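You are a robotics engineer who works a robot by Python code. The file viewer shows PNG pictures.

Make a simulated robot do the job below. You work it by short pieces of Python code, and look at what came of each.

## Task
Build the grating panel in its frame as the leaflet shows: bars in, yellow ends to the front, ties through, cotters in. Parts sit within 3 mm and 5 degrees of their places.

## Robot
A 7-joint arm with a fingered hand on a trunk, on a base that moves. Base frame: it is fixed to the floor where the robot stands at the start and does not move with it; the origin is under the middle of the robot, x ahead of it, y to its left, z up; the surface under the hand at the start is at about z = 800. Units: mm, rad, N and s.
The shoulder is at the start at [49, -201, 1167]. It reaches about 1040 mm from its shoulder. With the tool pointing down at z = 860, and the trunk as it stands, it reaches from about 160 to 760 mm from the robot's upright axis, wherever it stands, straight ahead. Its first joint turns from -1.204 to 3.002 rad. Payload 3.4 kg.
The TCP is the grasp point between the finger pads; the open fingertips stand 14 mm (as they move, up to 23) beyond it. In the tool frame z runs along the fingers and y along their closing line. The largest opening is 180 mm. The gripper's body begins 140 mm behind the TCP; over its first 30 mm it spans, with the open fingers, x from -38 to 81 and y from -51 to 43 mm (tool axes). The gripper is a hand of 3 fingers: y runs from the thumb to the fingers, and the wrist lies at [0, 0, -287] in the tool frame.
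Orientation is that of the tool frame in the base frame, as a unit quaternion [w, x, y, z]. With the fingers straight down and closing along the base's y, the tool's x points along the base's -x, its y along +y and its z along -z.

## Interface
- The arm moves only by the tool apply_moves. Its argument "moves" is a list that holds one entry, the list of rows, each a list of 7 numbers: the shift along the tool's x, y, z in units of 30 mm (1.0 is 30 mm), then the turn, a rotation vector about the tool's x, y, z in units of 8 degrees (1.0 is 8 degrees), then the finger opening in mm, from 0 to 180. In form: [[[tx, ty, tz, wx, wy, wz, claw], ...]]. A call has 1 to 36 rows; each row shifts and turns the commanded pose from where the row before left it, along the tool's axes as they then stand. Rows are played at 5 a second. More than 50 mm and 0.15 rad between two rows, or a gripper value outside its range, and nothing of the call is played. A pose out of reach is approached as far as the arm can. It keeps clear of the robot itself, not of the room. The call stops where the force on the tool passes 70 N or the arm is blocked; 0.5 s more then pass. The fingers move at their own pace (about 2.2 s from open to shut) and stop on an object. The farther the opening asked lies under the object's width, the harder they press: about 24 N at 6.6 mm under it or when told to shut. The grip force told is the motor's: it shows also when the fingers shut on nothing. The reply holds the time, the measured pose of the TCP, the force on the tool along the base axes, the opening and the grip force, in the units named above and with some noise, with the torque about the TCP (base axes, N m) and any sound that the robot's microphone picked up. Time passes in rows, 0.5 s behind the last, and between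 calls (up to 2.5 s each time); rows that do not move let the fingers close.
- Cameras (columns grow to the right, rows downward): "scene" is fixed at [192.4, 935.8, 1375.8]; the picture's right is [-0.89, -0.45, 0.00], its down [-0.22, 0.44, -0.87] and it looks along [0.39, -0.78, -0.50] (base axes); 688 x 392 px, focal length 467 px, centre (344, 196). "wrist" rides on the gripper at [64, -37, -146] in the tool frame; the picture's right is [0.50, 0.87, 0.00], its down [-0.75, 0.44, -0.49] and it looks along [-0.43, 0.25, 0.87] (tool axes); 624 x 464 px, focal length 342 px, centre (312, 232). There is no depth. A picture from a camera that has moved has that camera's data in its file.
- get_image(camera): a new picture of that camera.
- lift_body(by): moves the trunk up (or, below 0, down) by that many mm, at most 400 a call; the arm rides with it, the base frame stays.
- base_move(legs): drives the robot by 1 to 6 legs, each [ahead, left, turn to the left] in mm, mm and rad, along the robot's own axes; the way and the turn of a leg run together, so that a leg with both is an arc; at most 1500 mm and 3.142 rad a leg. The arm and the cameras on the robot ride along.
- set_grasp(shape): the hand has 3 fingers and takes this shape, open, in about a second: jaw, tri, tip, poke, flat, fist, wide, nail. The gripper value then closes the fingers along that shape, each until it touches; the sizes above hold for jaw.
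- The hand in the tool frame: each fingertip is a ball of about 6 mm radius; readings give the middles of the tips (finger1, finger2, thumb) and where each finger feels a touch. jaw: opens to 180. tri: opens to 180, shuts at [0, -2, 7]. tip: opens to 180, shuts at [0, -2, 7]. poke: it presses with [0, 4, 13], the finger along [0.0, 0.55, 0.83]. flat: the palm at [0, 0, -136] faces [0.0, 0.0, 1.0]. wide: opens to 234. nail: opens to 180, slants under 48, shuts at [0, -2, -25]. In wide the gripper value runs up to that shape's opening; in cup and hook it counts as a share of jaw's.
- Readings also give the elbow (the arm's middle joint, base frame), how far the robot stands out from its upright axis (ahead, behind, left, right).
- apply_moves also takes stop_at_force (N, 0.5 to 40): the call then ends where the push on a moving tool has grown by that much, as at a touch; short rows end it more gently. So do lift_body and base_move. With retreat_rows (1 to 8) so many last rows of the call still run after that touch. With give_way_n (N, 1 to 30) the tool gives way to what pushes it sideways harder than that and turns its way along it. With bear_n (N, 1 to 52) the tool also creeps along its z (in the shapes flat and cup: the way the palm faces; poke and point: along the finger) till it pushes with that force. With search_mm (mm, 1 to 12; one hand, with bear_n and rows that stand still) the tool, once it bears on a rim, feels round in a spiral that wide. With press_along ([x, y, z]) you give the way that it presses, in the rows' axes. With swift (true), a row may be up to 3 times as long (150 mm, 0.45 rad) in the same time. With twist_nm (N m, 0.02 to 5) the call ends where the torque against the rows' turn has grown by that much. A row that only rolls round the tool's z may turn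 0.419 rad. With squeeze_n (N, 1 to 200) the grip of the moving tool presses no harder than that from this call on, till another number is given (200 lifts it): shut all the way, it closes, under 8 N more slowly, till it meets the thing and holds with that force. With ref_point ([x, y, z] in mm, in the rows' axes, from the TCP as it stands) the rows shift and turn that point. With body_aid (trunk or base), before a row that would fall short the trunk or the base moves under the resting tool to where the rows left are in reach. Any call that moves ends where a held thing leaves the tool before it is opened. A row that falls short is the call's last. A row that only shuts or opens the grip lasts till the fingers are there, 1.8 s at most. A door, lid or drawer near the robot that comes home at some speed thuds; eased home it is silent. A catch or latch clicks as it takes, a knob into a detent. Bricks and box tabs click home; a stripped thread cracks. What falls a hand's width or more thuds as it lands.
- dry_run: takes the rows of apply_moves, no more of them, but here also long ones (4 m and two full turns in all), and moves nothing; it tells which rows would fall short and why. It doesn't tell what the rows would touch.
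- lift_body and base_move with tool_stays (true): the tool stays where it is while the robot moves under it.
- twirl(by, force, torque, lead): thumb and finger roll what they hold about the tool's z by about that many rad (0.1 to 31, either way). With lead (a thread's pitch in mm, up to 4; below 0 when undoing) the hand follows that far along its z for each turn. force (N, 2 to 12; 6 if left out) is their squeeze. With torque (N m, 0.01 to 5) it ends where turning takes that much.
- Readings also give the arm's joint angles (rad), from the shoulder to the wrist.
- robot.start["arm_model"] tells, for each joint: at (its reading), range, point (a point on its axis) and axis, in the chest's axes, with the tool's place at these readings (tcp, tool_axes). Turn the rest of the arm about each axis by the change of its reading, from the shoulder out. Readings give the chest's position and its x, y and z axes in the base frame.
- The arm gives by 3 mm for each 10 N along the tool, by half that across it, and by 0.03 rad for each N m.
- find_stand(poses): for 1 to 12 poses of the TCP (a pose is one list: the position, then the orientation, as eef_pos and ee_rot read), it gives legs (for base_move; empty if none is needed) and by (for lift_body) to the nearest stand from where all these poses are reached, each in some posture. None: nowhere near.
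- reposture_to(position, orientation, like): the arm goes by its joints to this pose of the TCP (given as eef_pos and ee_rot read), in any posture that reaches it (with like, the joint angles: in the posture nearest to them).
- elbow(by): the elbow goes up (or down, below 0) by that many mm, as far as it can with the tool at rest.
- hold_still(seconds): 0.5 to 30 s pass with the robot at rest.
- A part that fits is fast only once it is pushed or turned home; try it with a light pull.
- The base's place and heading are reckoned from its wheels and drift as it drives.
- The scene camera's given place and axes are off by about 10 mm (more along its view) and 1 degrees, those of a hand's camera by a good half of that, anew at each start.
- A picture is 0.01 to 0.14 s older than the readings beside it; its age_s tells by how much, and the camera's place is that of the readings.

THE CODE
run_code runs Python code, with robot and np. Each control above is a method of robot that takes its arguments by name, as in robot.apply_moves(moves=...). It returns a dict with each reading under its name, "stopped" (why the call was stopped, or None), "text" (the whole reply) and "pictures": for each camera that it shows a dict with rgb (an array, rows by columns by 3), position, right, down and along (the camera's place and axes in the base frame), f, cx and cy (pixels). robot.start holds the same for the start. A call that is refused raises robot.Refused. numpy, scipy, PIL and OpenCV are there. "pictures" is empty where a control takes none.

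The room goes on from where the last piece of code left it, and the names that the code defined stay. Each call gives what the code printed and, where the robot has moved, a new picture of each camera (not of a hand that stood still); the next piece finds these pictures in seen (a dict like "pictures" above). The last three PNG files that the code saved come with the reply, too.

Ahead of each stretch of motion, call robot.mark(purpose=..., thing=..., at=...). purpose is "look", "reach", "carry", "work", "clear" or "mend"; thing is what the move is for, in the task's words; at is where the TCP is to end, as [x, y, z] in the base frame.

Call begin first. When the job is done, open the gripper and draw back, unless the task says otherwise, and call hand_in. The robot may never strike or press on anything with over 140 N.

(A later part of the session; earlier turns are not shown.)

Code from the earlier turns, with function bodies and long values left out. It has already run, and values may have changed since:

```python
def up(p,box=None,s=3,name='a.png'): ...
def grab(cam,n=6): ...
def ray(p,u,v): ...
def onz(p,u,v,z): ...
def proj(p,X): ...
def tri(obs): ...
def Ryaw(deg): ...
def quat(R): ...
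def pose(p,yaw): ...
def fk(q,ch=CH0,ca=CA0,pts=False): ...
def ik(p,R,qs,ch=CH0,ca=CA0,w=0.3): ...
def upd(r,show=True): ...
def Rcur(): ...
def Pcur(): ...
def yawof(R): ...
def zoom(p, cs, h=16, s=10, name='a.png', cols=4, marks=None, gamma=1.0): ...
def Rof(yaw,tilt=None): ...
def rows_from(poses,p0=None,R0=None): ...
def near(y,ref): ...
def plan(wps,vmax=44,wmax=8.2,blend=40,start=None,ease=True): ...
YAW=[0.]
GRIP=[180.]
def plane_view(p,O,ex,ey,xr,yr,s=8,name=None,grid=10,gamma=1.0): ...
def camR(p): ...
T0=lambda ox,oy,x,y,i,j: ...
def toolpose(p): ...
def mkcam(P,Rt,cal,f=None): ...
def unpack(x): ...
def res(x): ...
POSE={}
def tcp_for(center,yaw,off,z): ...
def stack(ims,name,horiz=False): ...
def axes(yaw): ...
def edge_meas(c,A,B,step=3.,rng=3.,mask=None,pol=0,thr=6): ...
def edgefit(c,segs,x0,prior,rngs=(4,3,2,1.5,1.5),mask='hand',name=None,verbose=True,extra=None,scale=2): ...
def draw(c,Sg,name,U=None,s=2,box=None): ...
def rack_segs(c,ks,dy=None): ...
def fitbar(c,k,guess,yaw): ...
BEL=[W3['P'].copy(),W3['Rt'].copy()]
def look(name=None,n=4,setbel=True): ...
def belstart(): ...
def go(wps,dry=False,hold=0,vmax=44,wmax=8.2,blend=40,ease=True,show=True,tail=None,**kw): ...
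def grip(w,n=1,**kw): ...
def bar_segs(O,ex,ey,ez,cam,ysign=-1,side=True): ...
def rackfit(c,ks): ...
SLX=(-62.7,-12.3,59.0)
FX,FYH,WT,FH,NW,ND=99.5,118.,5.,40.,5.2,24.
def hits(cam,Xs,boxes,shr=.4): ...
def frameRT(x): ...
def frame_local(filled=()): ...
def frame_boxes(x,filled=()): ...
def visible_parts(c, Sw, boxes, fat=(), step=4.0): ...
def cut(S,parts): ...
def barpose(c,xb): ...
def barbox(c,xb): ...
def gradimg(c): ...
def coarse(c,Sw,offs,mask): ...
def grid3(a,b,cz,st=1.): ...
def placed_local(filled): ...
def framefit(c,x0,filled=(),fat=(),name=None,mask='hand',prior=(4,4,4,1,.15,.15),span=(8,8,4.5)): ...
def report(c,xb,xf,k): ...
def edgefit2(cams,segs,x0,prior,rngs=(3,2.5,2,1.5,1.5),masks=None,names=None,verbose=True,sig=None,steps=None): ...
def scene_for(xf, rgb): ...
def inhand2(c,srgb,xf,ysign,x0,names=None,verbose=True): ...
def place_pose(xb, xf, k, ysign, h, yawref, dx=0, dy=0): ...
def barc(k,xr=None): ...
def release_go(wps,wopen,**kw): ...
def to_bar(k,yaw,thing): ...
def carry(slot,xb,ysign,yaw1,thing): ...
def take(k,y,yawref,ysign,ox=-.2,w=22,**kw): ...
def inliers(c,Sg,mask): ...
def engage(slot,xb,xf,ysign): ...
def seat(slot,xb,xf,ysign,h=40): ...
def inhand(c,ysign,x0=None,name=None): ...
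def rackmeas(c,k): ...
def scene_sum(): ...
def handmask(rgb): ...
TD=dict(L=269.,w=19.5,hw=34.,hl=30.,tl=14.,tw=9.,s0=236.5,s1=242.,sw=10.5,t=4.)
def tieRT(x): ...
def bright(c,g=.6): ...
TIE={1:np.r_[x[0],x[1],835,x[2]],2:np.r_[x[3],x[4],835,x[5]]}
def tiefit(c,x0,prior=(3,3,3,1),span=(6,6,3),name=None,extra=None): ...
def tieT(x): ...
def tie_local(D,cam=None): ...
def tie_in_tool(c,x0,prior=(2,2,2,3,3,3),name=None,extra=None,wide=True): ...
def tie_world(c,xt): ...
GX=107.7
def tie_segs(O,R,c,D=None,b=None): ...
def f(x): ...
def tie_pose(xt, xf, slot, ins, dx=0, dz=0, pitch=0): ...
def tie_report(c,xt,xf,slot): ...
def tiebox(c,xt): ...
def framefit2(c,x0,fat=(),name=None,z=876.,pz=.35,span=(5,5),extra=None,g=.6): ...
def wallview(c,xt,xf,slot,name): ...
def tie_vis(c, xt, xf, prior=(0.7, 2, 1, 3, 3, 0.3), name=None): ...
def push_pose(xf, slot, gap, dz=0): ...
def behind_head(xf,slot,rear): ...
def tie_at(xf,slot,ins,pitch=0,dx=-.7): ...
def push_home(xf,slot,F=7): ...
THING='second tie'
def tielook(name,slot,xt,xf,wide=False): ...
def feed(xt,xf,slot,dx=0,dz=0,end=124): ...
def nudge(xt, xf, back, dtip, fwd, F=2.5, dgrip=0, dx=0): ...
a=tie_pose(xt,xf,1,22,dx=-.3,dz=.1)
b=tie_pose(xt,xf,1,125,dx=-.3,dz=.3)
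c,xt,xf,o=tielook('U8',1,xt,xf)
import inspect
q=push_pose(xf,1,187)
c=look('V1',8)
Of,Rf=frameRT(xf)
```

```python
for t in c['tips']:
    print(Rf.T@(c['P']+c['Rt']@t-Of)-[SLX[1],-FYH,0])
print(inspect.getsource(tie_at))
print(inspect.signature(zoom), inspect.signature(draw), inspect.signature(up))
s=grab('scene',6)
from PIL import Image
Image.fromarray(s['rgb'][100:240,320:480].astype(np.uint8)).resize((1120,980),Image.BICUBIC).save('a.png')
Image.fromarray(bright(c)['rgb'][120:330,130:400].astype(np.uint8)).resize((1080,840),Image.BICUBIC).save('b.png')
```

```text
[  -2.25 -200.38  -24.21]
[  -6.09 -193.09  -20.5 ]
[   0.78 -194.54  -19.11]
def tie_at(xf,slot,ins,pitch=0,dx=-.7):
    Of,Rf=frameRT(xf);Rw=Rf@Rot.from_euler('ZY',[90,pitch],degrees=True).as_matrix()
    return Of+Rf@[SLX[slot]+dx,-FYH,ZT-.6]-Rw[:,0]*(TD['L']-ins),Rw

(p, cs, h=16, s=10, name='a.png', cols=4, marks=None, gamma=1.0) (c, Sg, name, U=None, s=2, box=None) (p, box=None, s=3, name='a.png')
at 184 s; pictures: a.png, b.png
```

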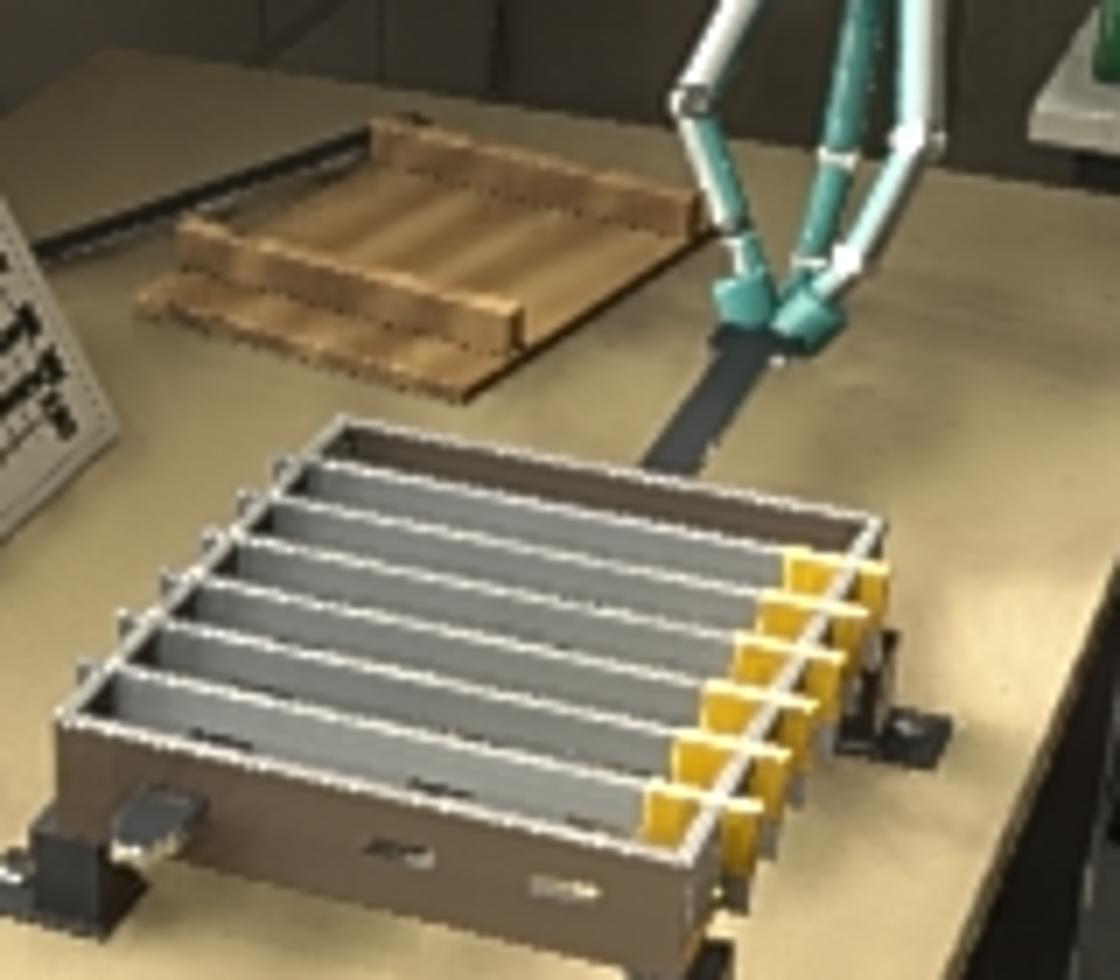

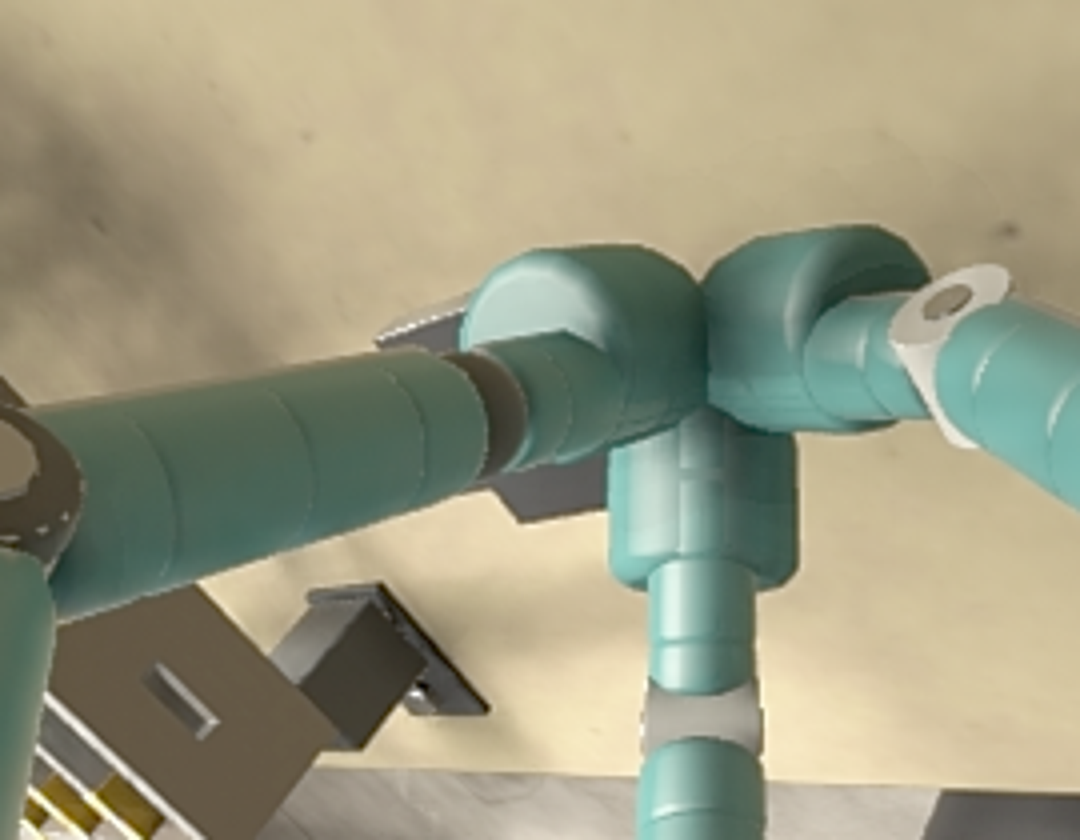

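```python
r=push_home(np.r_[502.7,69,876,2.2],1)
c=look('V2',8)
Of,Rf=frameRT(np.r_[502.7,69,876,2.2])
for t in c['tips']:
    print(Rf.T@(c['P']+c['Rt']@t-Of)-[SLX[1],-FYH,0])
s=grab('scene',6)
Image.fromarray(s['rgb'][120:260,315:475].astype(np.uint8)).resize((1120,980),Image.BICUBIC).save('a.png')
```

```text
34
t 191.6 pos [497.5, -91.6, 860.1] yaw 125.70 tilt [-1.03 28.54] F [-0.5, -3.5, -0.2] T [0.0, 0.03, 0.03] w 0.2 gf 14.4 stop stopped in row 34: the force on the tool changed by as much as was asked; the commanded pose now lies on the row's line, as far along as the tool got
    fingertips: [[5.0, 1.5, 7.4], [-3.0, 3.5, 7.7], [-0.2, -3.2, 6.1]] | joint angles: [1.569, 0.911, -1.644, 2.175, -1.513, 0.997, 0.641] | joints allow a turn about the tool's z of: [2.269, -3.491] | stopped in row 34: the force on the tool changed by as much as was asked; the commanded pose now lies on the row's line, as far along as the tool got
cam TCP [497.43 -90.88 861.29] yaw 125.71 tilt [-1.01 28.57] minus belief [-0.07  0.72  1.19] [ 0.02 -0.02 -0.01]
[  2.09 -42.28 -23.66]
[ -3.62 -36.97 -20.96]
[  3.58 -36.99 -19.12]
at 192 s; pictures: scene, wrist, a.png
```

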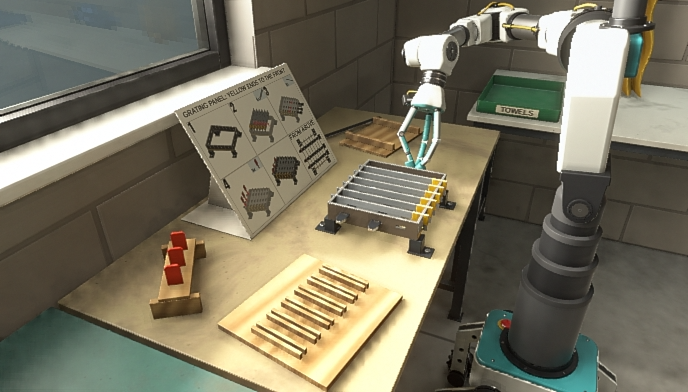

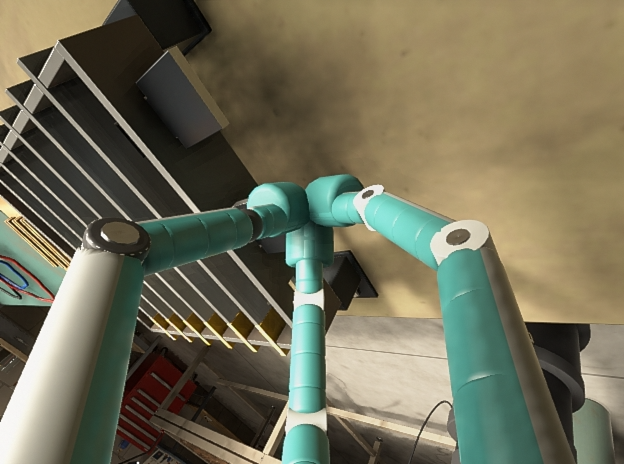

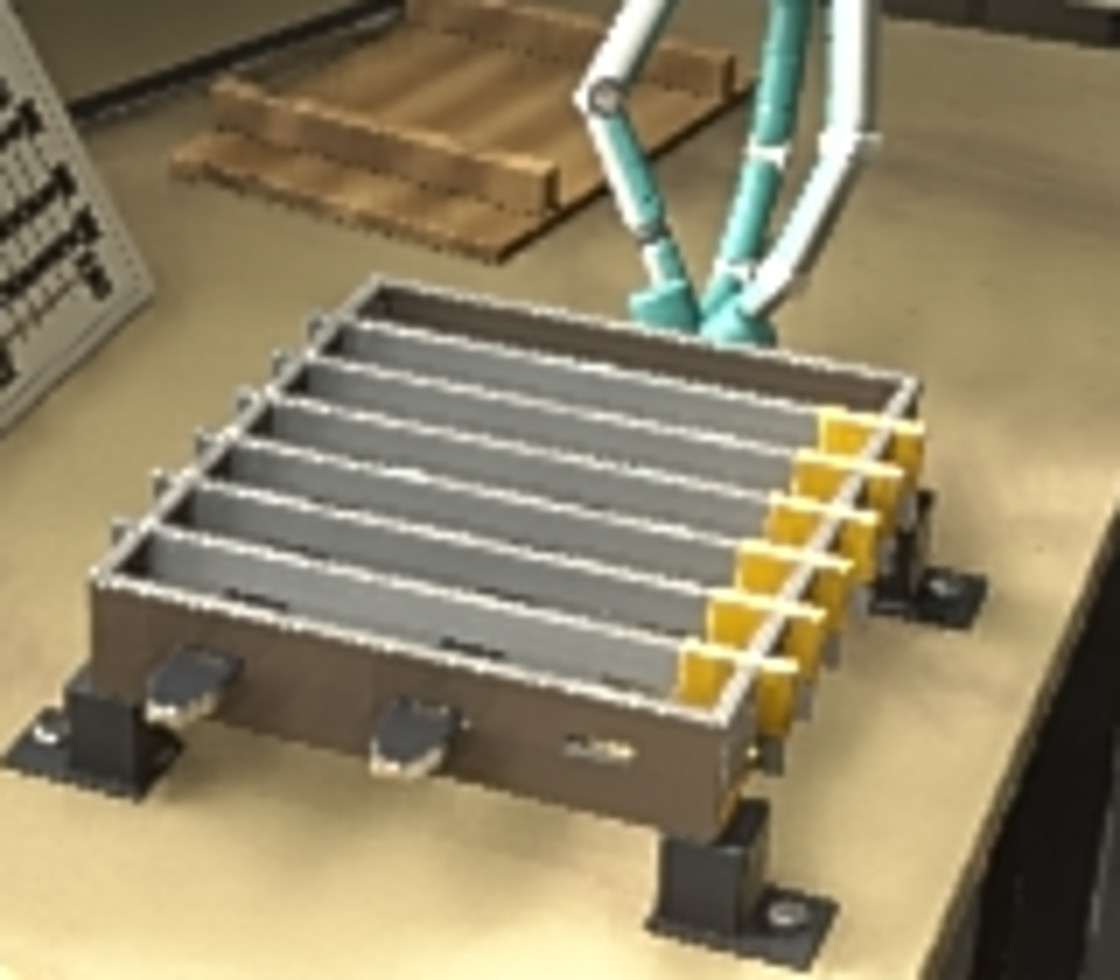

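```python
print(TIE[3], GX, TD)
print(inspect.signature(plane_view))
print([k for k in POSE])
THING='third tie'
O3,R3=tieRT(TIE[3]);com=O3+GX*R3[:,0];print(com)
p=BEL[0].copy();st=belstart();print(st)
wps=[(p+[0,-25,35],st[3],0,st[5:]*0.8),((600,-230,925),160,0,(0,0,0)),((com[0],com[1],900),247,0,(0,0,0))]
r=go(wps,dry=True)
for k in ('T1','U1'):
    try:
        plane_view(POSE[k],np.array([750,-350,803.]),np.array([0,-1.,0]),np.array([1.,0,0]),(-200,200),(-200,200),2.2,'a.png' if k=='T1' else 'b.png',grid=50,gamma=.7)
    except Exception as e: print(k,e)
```

```text
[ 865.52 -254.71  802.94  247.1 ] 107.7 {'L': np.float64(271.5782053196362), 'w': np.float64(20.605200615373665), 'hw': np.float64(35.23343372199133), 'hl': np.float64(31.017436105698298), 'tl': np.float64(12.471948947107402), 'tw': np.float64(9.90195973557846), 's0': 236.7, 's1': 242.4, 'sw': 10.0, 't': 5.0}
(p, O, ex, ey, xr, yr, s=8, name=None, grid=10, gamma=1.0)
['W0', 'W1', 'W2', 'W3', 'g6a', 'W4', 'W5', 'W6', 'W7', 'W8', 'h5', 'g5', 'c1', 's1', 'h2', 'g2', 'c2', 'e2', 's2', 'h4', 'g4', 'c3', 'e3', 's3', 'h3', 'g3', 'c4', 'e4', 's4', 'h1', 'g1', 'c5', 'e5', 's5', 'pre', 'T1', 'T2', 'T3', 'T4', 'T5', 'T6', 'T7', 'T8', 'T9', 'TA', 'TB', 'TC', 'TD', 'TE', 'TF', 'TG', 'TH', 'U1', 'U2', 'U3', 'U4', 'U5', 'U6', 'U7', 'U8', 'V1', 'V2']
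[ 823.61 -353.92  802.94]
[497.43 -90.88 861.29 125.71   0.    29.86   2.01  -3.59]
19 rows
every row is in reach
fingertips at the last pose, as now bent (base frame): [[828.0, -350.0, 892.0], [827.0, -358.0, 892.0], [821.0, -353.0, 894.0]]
at 192 s; pictures: scene, wrist, a.png, b.png
```

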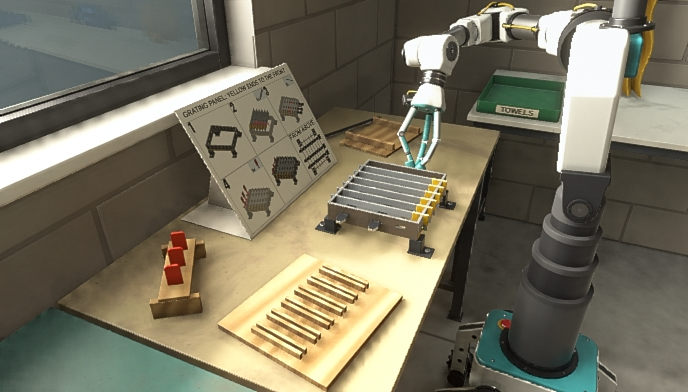

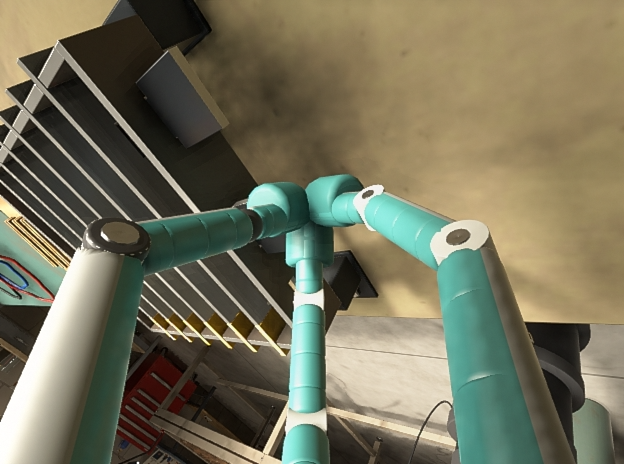

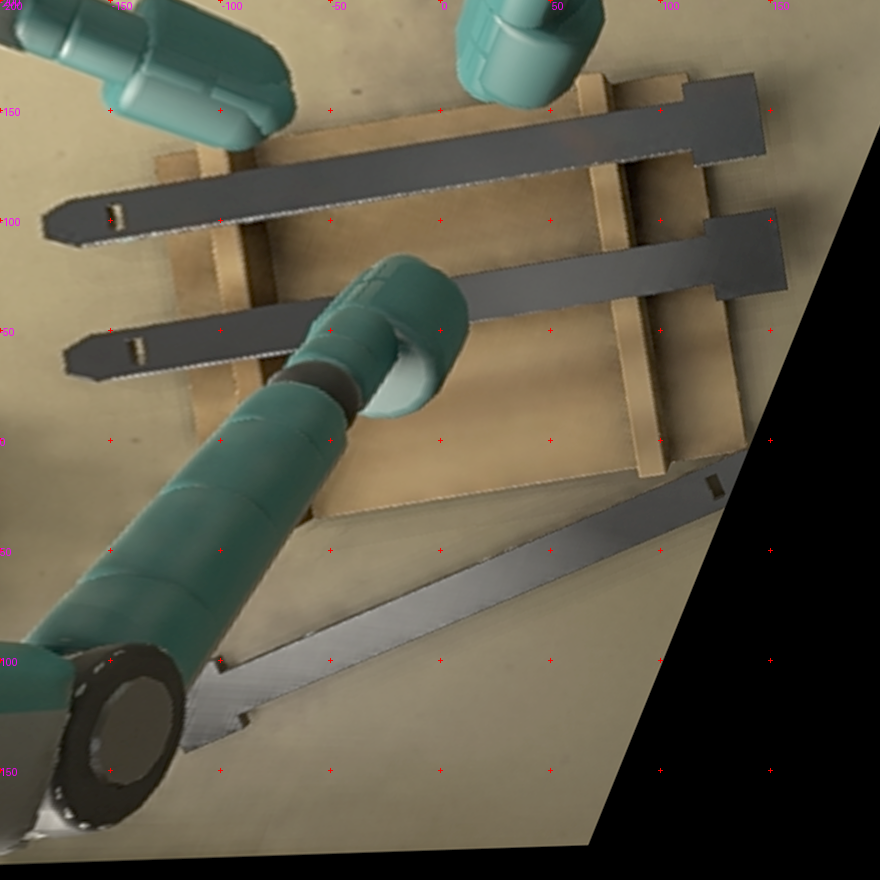

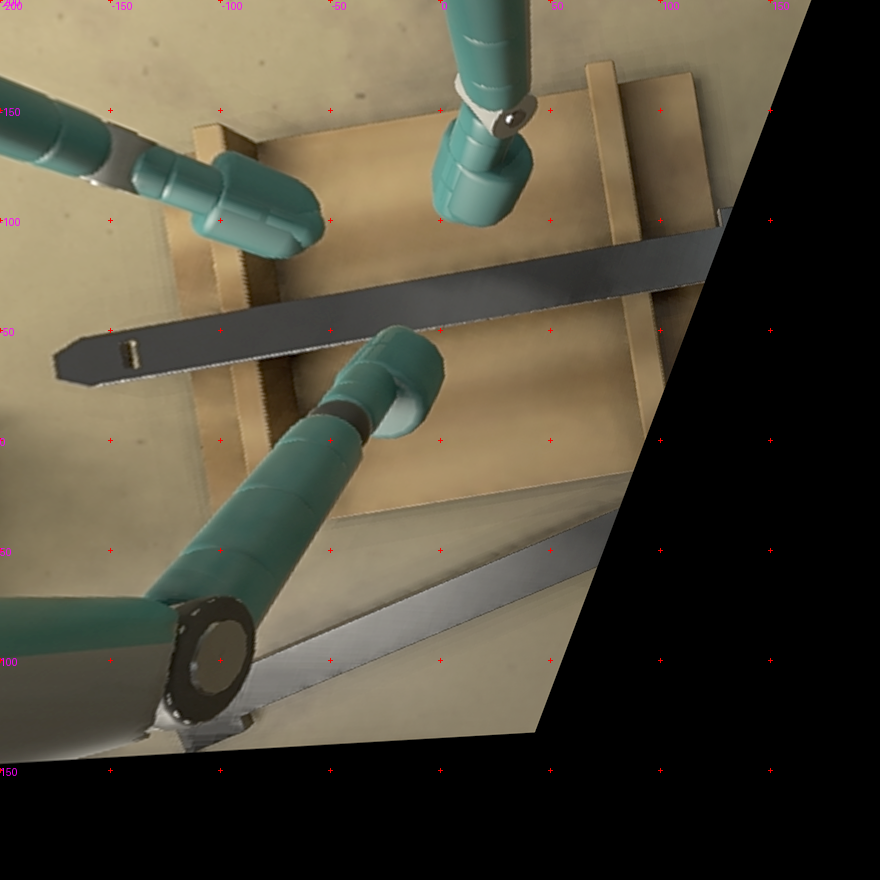

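```python
p=BEL[0].copy();st=belstart()
wps=[(p+[0,-28,30],st[3],0,st[5:]*0.85),((600,-235,915),165,30,(0,0,0)),((com[0],com[1],880),247,120,(0,0,0))]
go(wps,dry=True)
robot.mark(purpose='reach',thing=THING,at=[float(com[0]),float(com[1]),800.])
r=go(wps)
r=upd(robot.set_grasp(shape='nail'));GRIP[0]=180
print(r['text'])
c=look('X1',8)
x3=tiefit(c,TIE[3],name='a.png');print(x3)
```

```text
19 rows
every row is in reach
fingertips at the last pose, as now bent (base frame): [[828.0, -350.0, 873.0], [827.0, -358.0, 873.0], [821.0, -353.0, 875.0]]
t 195.8 pos [824.2, -353.0, 879.6] yaw -112.84 tilt [0.25 0.03] F [0.3, -0.3, 0.1] T [-0.01, -0.06, 0.0] w 119.2 gf 0.0 stop None
    fingertips: [[57.1, 32.9, 7.2], [-56.8, 32.9, 7.1], [0.4, -65.7, 7.2]] | joint angles: [1.717, 0.639, -1.639, 0.981, -1.522, 1.55, -2.407] | joints allow a turn about the tool's z of: [5.411, -0.524]
t 196.7 pos [824.3, -352.8, 879.8] yaw -113.00 tilt [0.35 0.09] F [0.2, 0.5, 0.8] T [-0.05, -0.04, 0.01] w 179.9 gf 0.0 stop None
    fingertips: [[83.6, 48.1, 6.9], [-82.9, 48.8, 7.5], [0.5, -96.1, 7.5]] | joint angles: [1.717, 0.639, -1.639, 0.984, -1.524, 1.55, -2.405]
clock: 196.7
eef_pos: [824.3, -352.8, 879.8]
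ee_rot: [0.001, 0.834, 0.552, 0.003]
force: [0.2, 0.5, 0.8]
torque: [-0.05, -0.04, 0.01]
gripper_width: 179.9
grip_force: 0.0
shape: nail
fingertips: [[83.6, 48.1, 6.9], [-82.9, 48.8, 7.5], [0.5, -96.1, 7.5]]
joint angles: [1.717, 0.639, -1.639, 0.984, -1.524, 1.55, -2.405]
elbow: [492.1, -495.6, 1176.4]
trunk travel left (down, up): [-272.0, 270.0]
robot x, y, heading: [117.6, -95.3, -0.009]
stands out: [794.0, 268.0, 258.0, 478.0]
chest position: [153.0, -95.4, 1164.2]
chest axes: [[0.9945, -0.0041, -0.1046], [0.0046, 1.0, 0.0044], [0.1046, -0.0049, 0.9945]]
cam TCP [ 823.84 -352.9   881.12] yaw -112.91 tilt [0.28 0.1 ] minus belief [0.22 1.02 1.12] [ 0.1  -0.28  0.09]
coarse [-4. -4.  3.] 0.089 0.085
fit [ 860.13 -258.98  817.27  246.82] sd [0.12 0.12 0.47 0.02] n 250 med|r| 0.16
[ 860.13 -258.98  817.27  246.82]
at 197 s; pictures: scene, wrist, a.png
```

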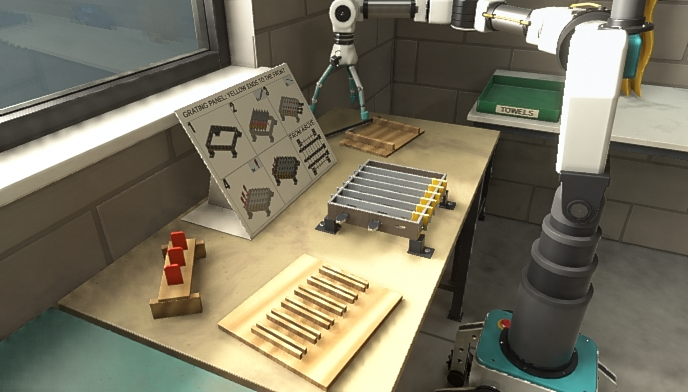

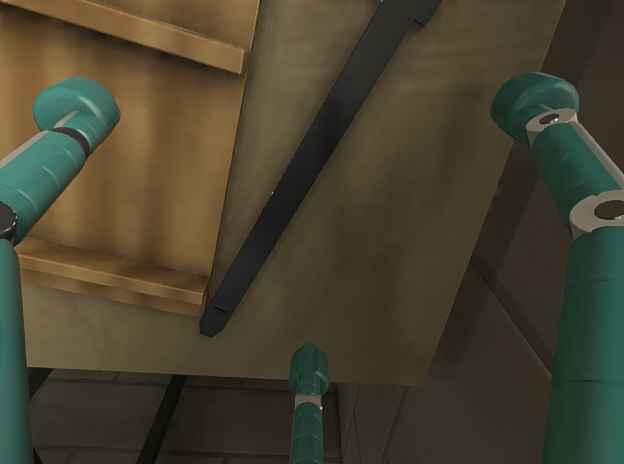

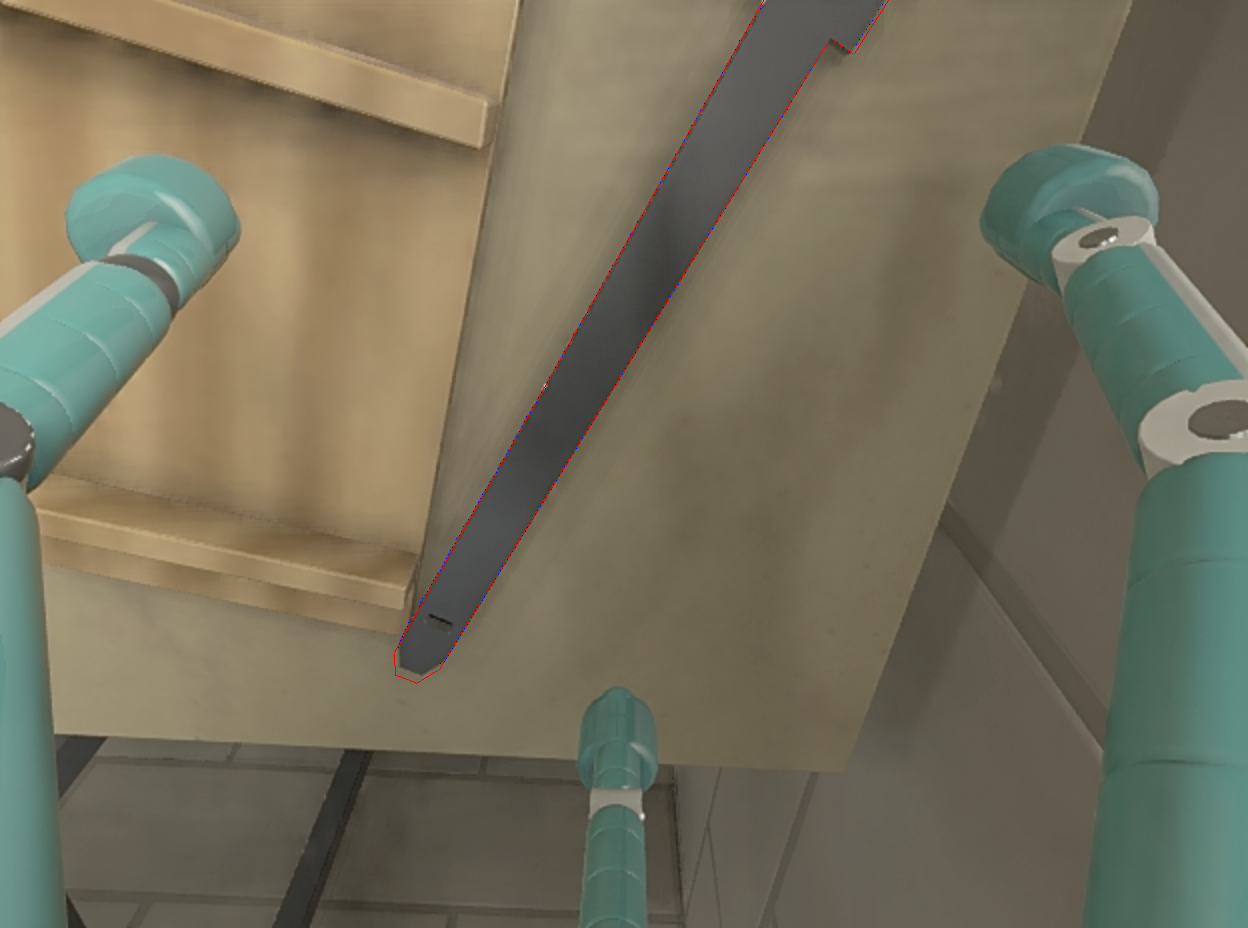

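```python
for z in (803,805,807):
    x0=np.array([865,-255,z,246.9]);x=tiefit(c,x0,prior=(3,3,.02,1),span=(6,6,0),name='a.png' if z==805 else None)
    O,R=tieRT(x);print(z,x,'com',O+GX*R[:,0])
    if z==805: x3=x
O,R=tieRT(x3)
plane_view(c,O,R[:,0],-R[:,1],(-35,285),(-25,25),4.5,'b.png',grid=10,gamma=.6)
```

```text
coarse [-3. -5.  0.] 0.08 0.078
fit [ 863.05 -259.12  803.    246.92] sd [0.07 0.13 0.02 0.02] n 157 med|r| 0.09
803 [ 863.05 -259.12  803.    246.92] com [ 820.82 -358.2   803.  ]
coarse [-3. -4.  0.] 0.088 0.084
fit [ 862.57 -259.25  805.    246.91] sd [0.07 0.13 0.02 0.02] n 162 med|r| 0.08
805 [ 862.57 -259.25  805.    246.91] com [ 820.33 -358.32  805.  ]
coarse [-3. -3.  0.] 0.093 0.09
fit [ 862.59 -258.19  807.    246.9 ] sd [0.07 0.12 0.02 0.02] n 178 med|r| 0.12
807 [ 862.59 -258.19  807.    246.9 ] com [ 820.34 -357.25  807.  ]
at 197 s; pictures: a.png, b.png
```

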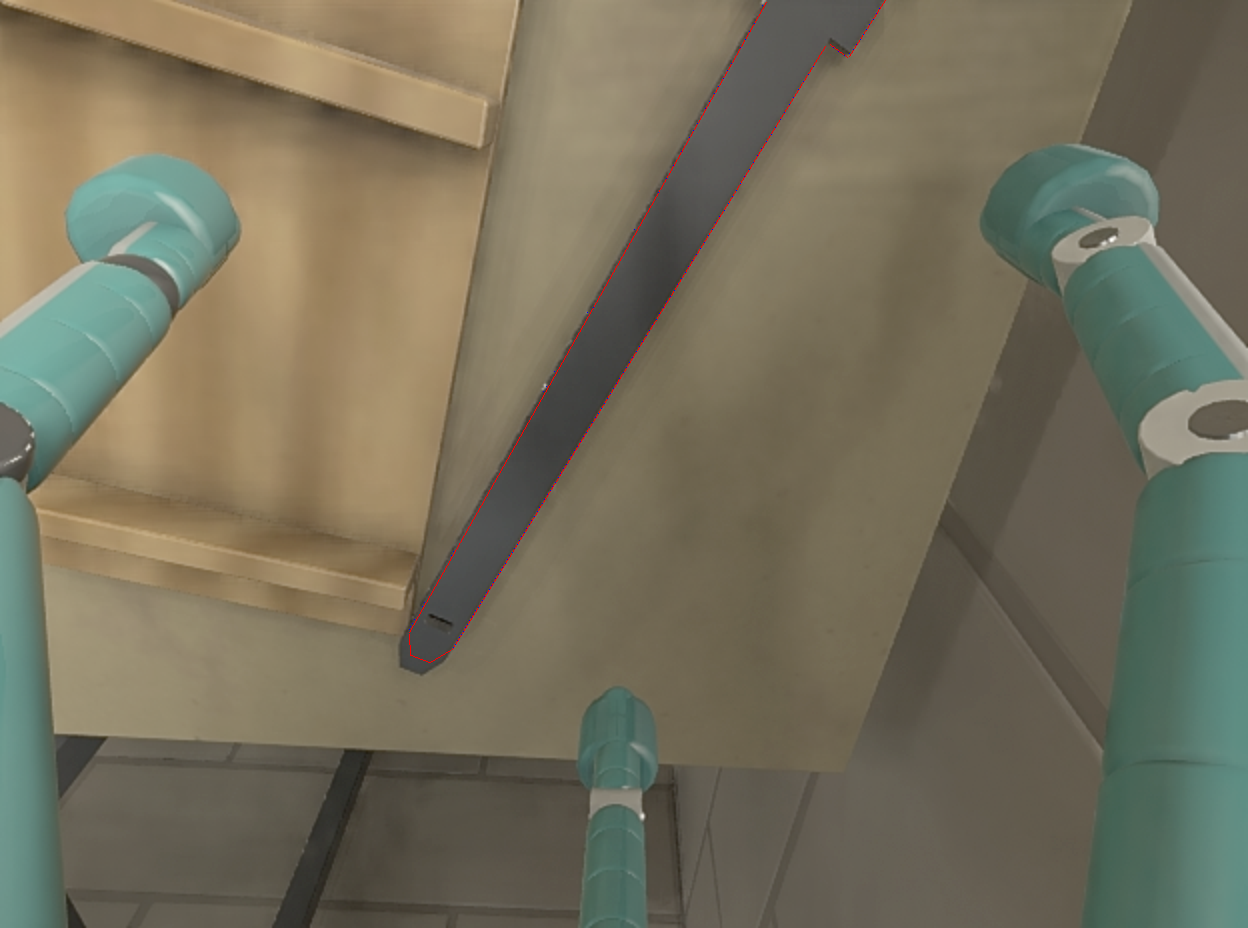

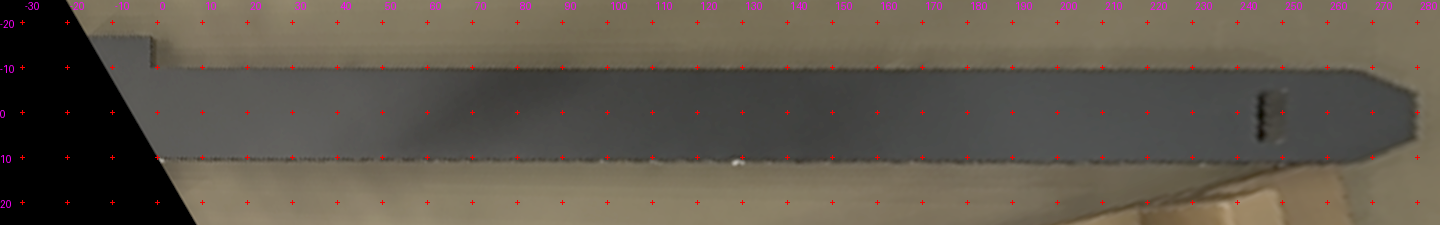

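```python
ims=[]
for z in (805,810,815):
    row=[]
    for k in ('T1','X1'):
        x=x3.copy();x[2]=z;O,R=tieRT(x)
        plane_view(POSE[k],O,R[:,0],-R[:,1],(200,290),(-22,35),7,'t.png',grid=10,gamma=.6);row.append(np.array(Image.open('t.png')))
    ims.append(np.hstack(row))
Image.fromarray(np.vstack(ims)).save('a.png')
ims=[]
for z in (800,805,810):
    row=[]
    for k in ('T1','X1'):
        x=x3.copy();x[2]=z;O,R=tieRT(x)
        plane_view(POSE[k],O,R[:,0],-R[:,1],(-40,50),(-28,28),7,'t.png',grid=10,gamma=.6);row.append(np.array(Image.open('t.png')))
    ims.append(np.hstack(row))
Image.fromarray(np.vstack(ims)).save('b.png')
```

```text
at 197 s; pictures: a.png, t.png, b.png
```

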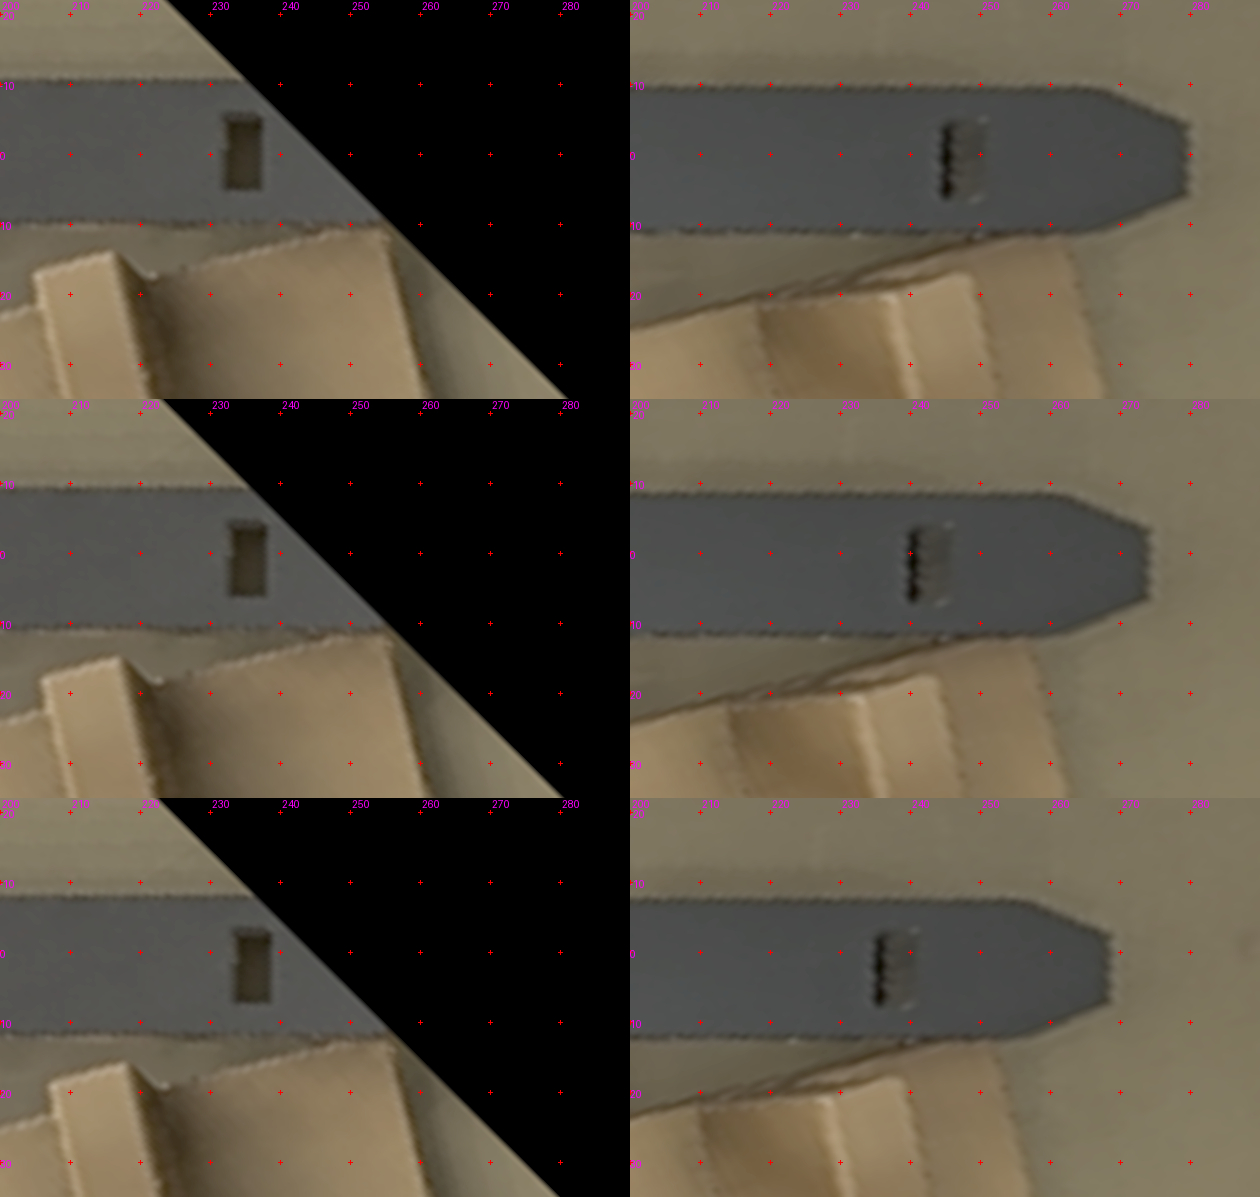

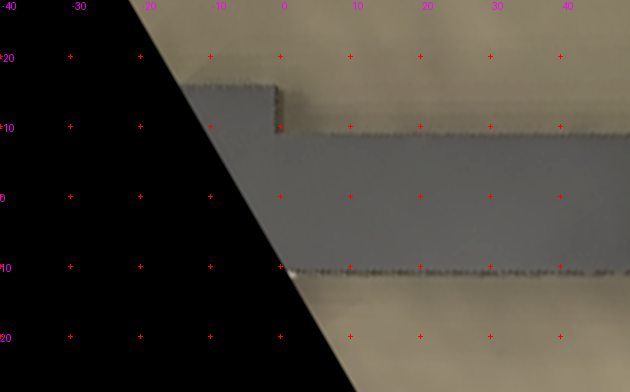

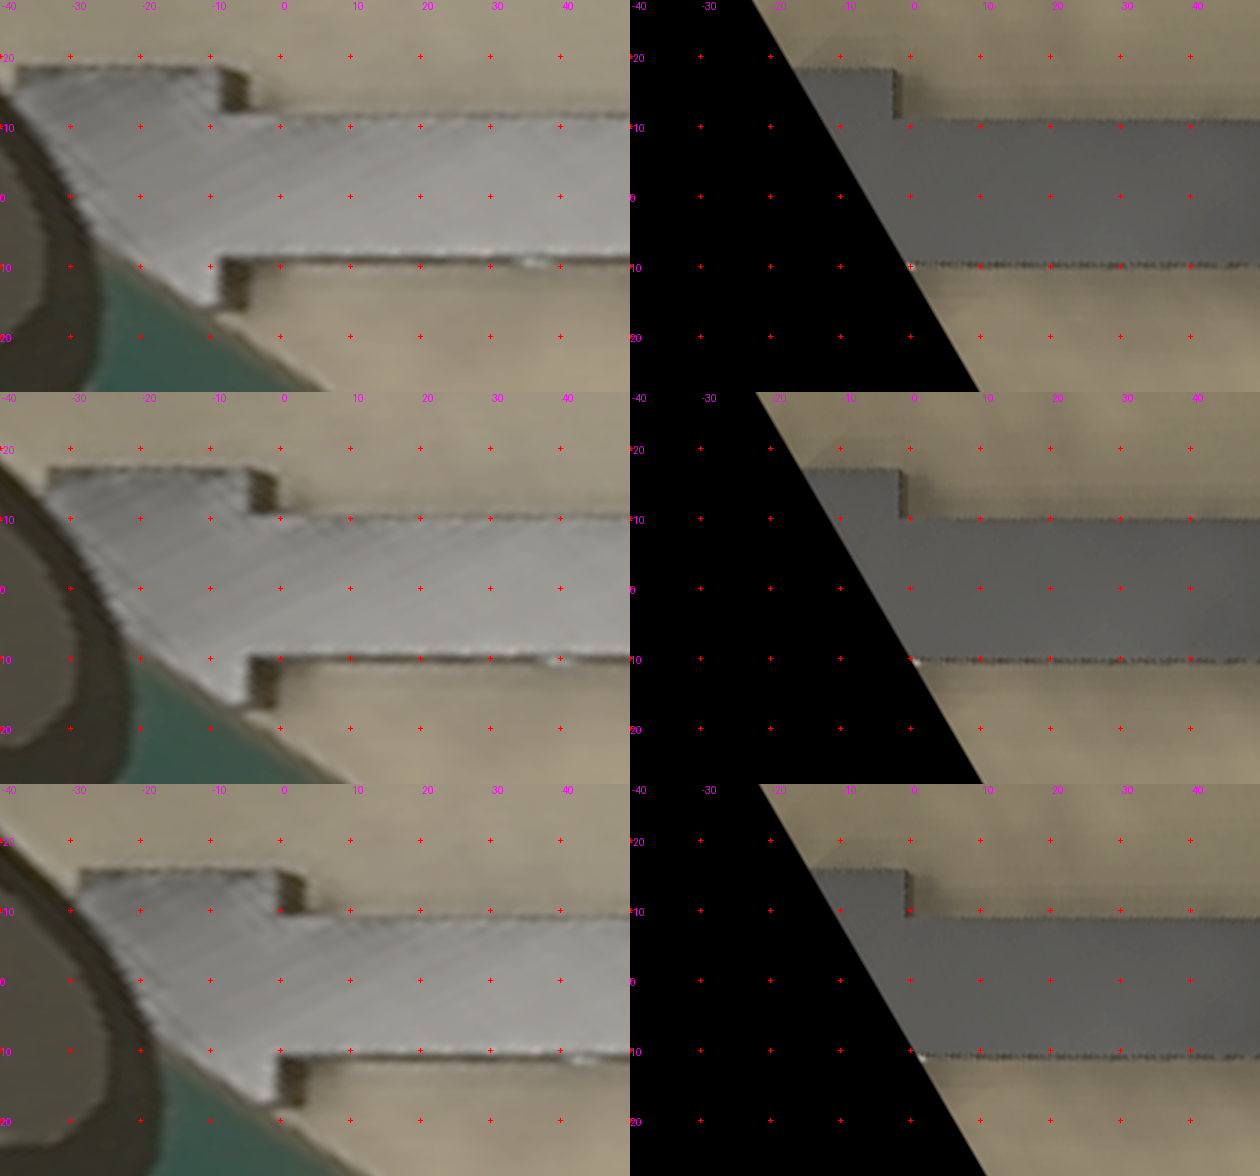

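```python
O,R=tieRT(x3);com=O+(107.7-1.3)*R[:,0]-1.05*R[:,1];com[2]=809.9;Y3=246.45
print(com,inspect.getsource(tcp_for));print(belstart(),YAW,GRIP)
P=tcp_for(com,Y3,(-.8,-6.5),830);print(P)
robot.mark(purpose='reach',thing=THING,at=[float(P[0]),float(P[1]),795.])
r=go([(P,Y3,44,(0,0,0))],vmax=7,squeeze_n=15)
print(r['text'])
c=look('X2',8)
```

```text
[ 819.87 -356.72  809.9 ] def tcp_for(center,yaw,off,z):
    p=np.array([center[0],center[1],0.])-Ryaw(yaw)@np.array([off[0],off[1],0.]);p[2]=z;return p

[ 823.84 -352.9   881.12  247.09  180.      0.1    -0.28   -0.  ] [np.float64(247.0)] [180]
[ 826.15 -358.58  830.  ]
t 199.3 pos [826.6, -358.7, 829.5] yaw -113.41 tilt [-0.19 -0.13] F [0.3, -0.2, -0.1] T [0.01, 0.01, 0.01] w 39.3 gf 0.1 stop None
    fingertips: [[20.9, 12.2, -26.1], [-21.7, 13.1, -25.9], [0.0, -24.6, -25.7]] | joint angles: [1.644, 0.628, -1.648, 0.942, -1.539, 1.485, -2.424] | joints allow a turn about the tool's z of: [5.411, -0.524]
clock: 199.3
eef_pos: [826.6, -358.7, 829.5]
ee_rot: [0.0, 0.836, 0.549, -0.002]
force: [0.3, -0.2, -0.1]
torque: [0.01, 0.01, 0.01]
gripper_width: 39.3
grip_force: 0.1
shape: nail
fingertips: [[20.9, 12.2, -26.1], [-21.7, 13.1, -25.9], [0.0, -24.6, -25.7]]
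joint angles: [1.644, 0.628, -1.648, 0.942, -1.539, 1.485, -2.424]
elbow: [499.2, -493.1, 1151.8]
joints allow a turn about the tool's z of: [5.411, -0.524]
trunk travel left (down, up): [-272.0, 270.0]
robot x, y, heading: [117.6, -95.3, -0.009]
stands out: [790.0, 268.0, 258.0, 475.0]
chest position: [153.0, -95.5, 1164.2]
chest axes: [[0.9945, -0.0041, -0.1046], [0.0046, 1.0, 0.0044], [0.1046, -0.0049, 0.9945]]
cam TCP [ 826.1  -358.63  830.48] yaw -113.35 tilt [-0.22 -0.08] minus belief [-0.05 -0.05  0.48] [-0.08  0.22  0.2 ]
at 199 s; pictures: scene, wrist
```

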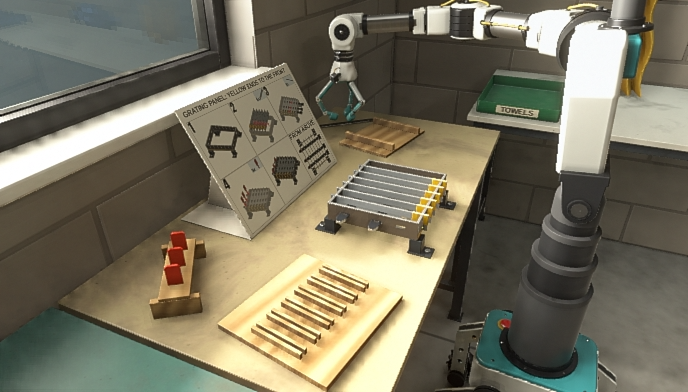

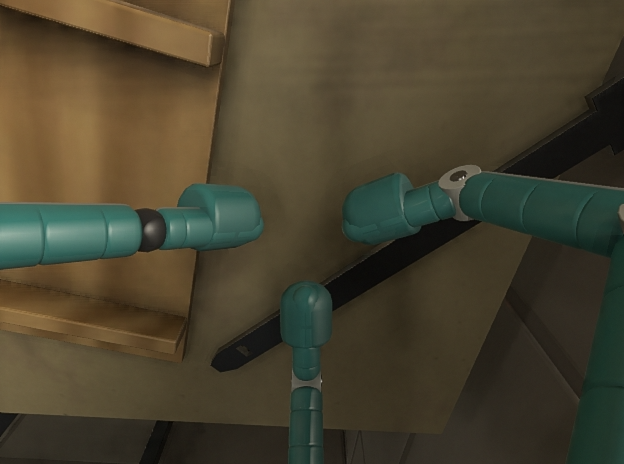

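```python
s=grab('scene',8)
Image.fromarray(s['rgb'][70:170,290:440].astype(np.uint8)).resize((1200,800),Image.BICUBIC).save('a.png')
Image.fromarray(bright(c)['rgb'].astype(np.uint8)).resize((1248,928),Image.BICUBIC).save('b.png')
ims=[np.array(plane_view(POSE[k],np.array([820,-350,805.]),np.array([0,-1.,0]),np.array([-1.,0,0]),(-150,230),(-230,150),1.7,None,grid=50,gamma=.6)) for k in ('X1','X2')]
Image.fromarray(np.hstack(ims)).save('c.png')
```

```text
at 199 s; pictures: a.png, b.png, c.png
```

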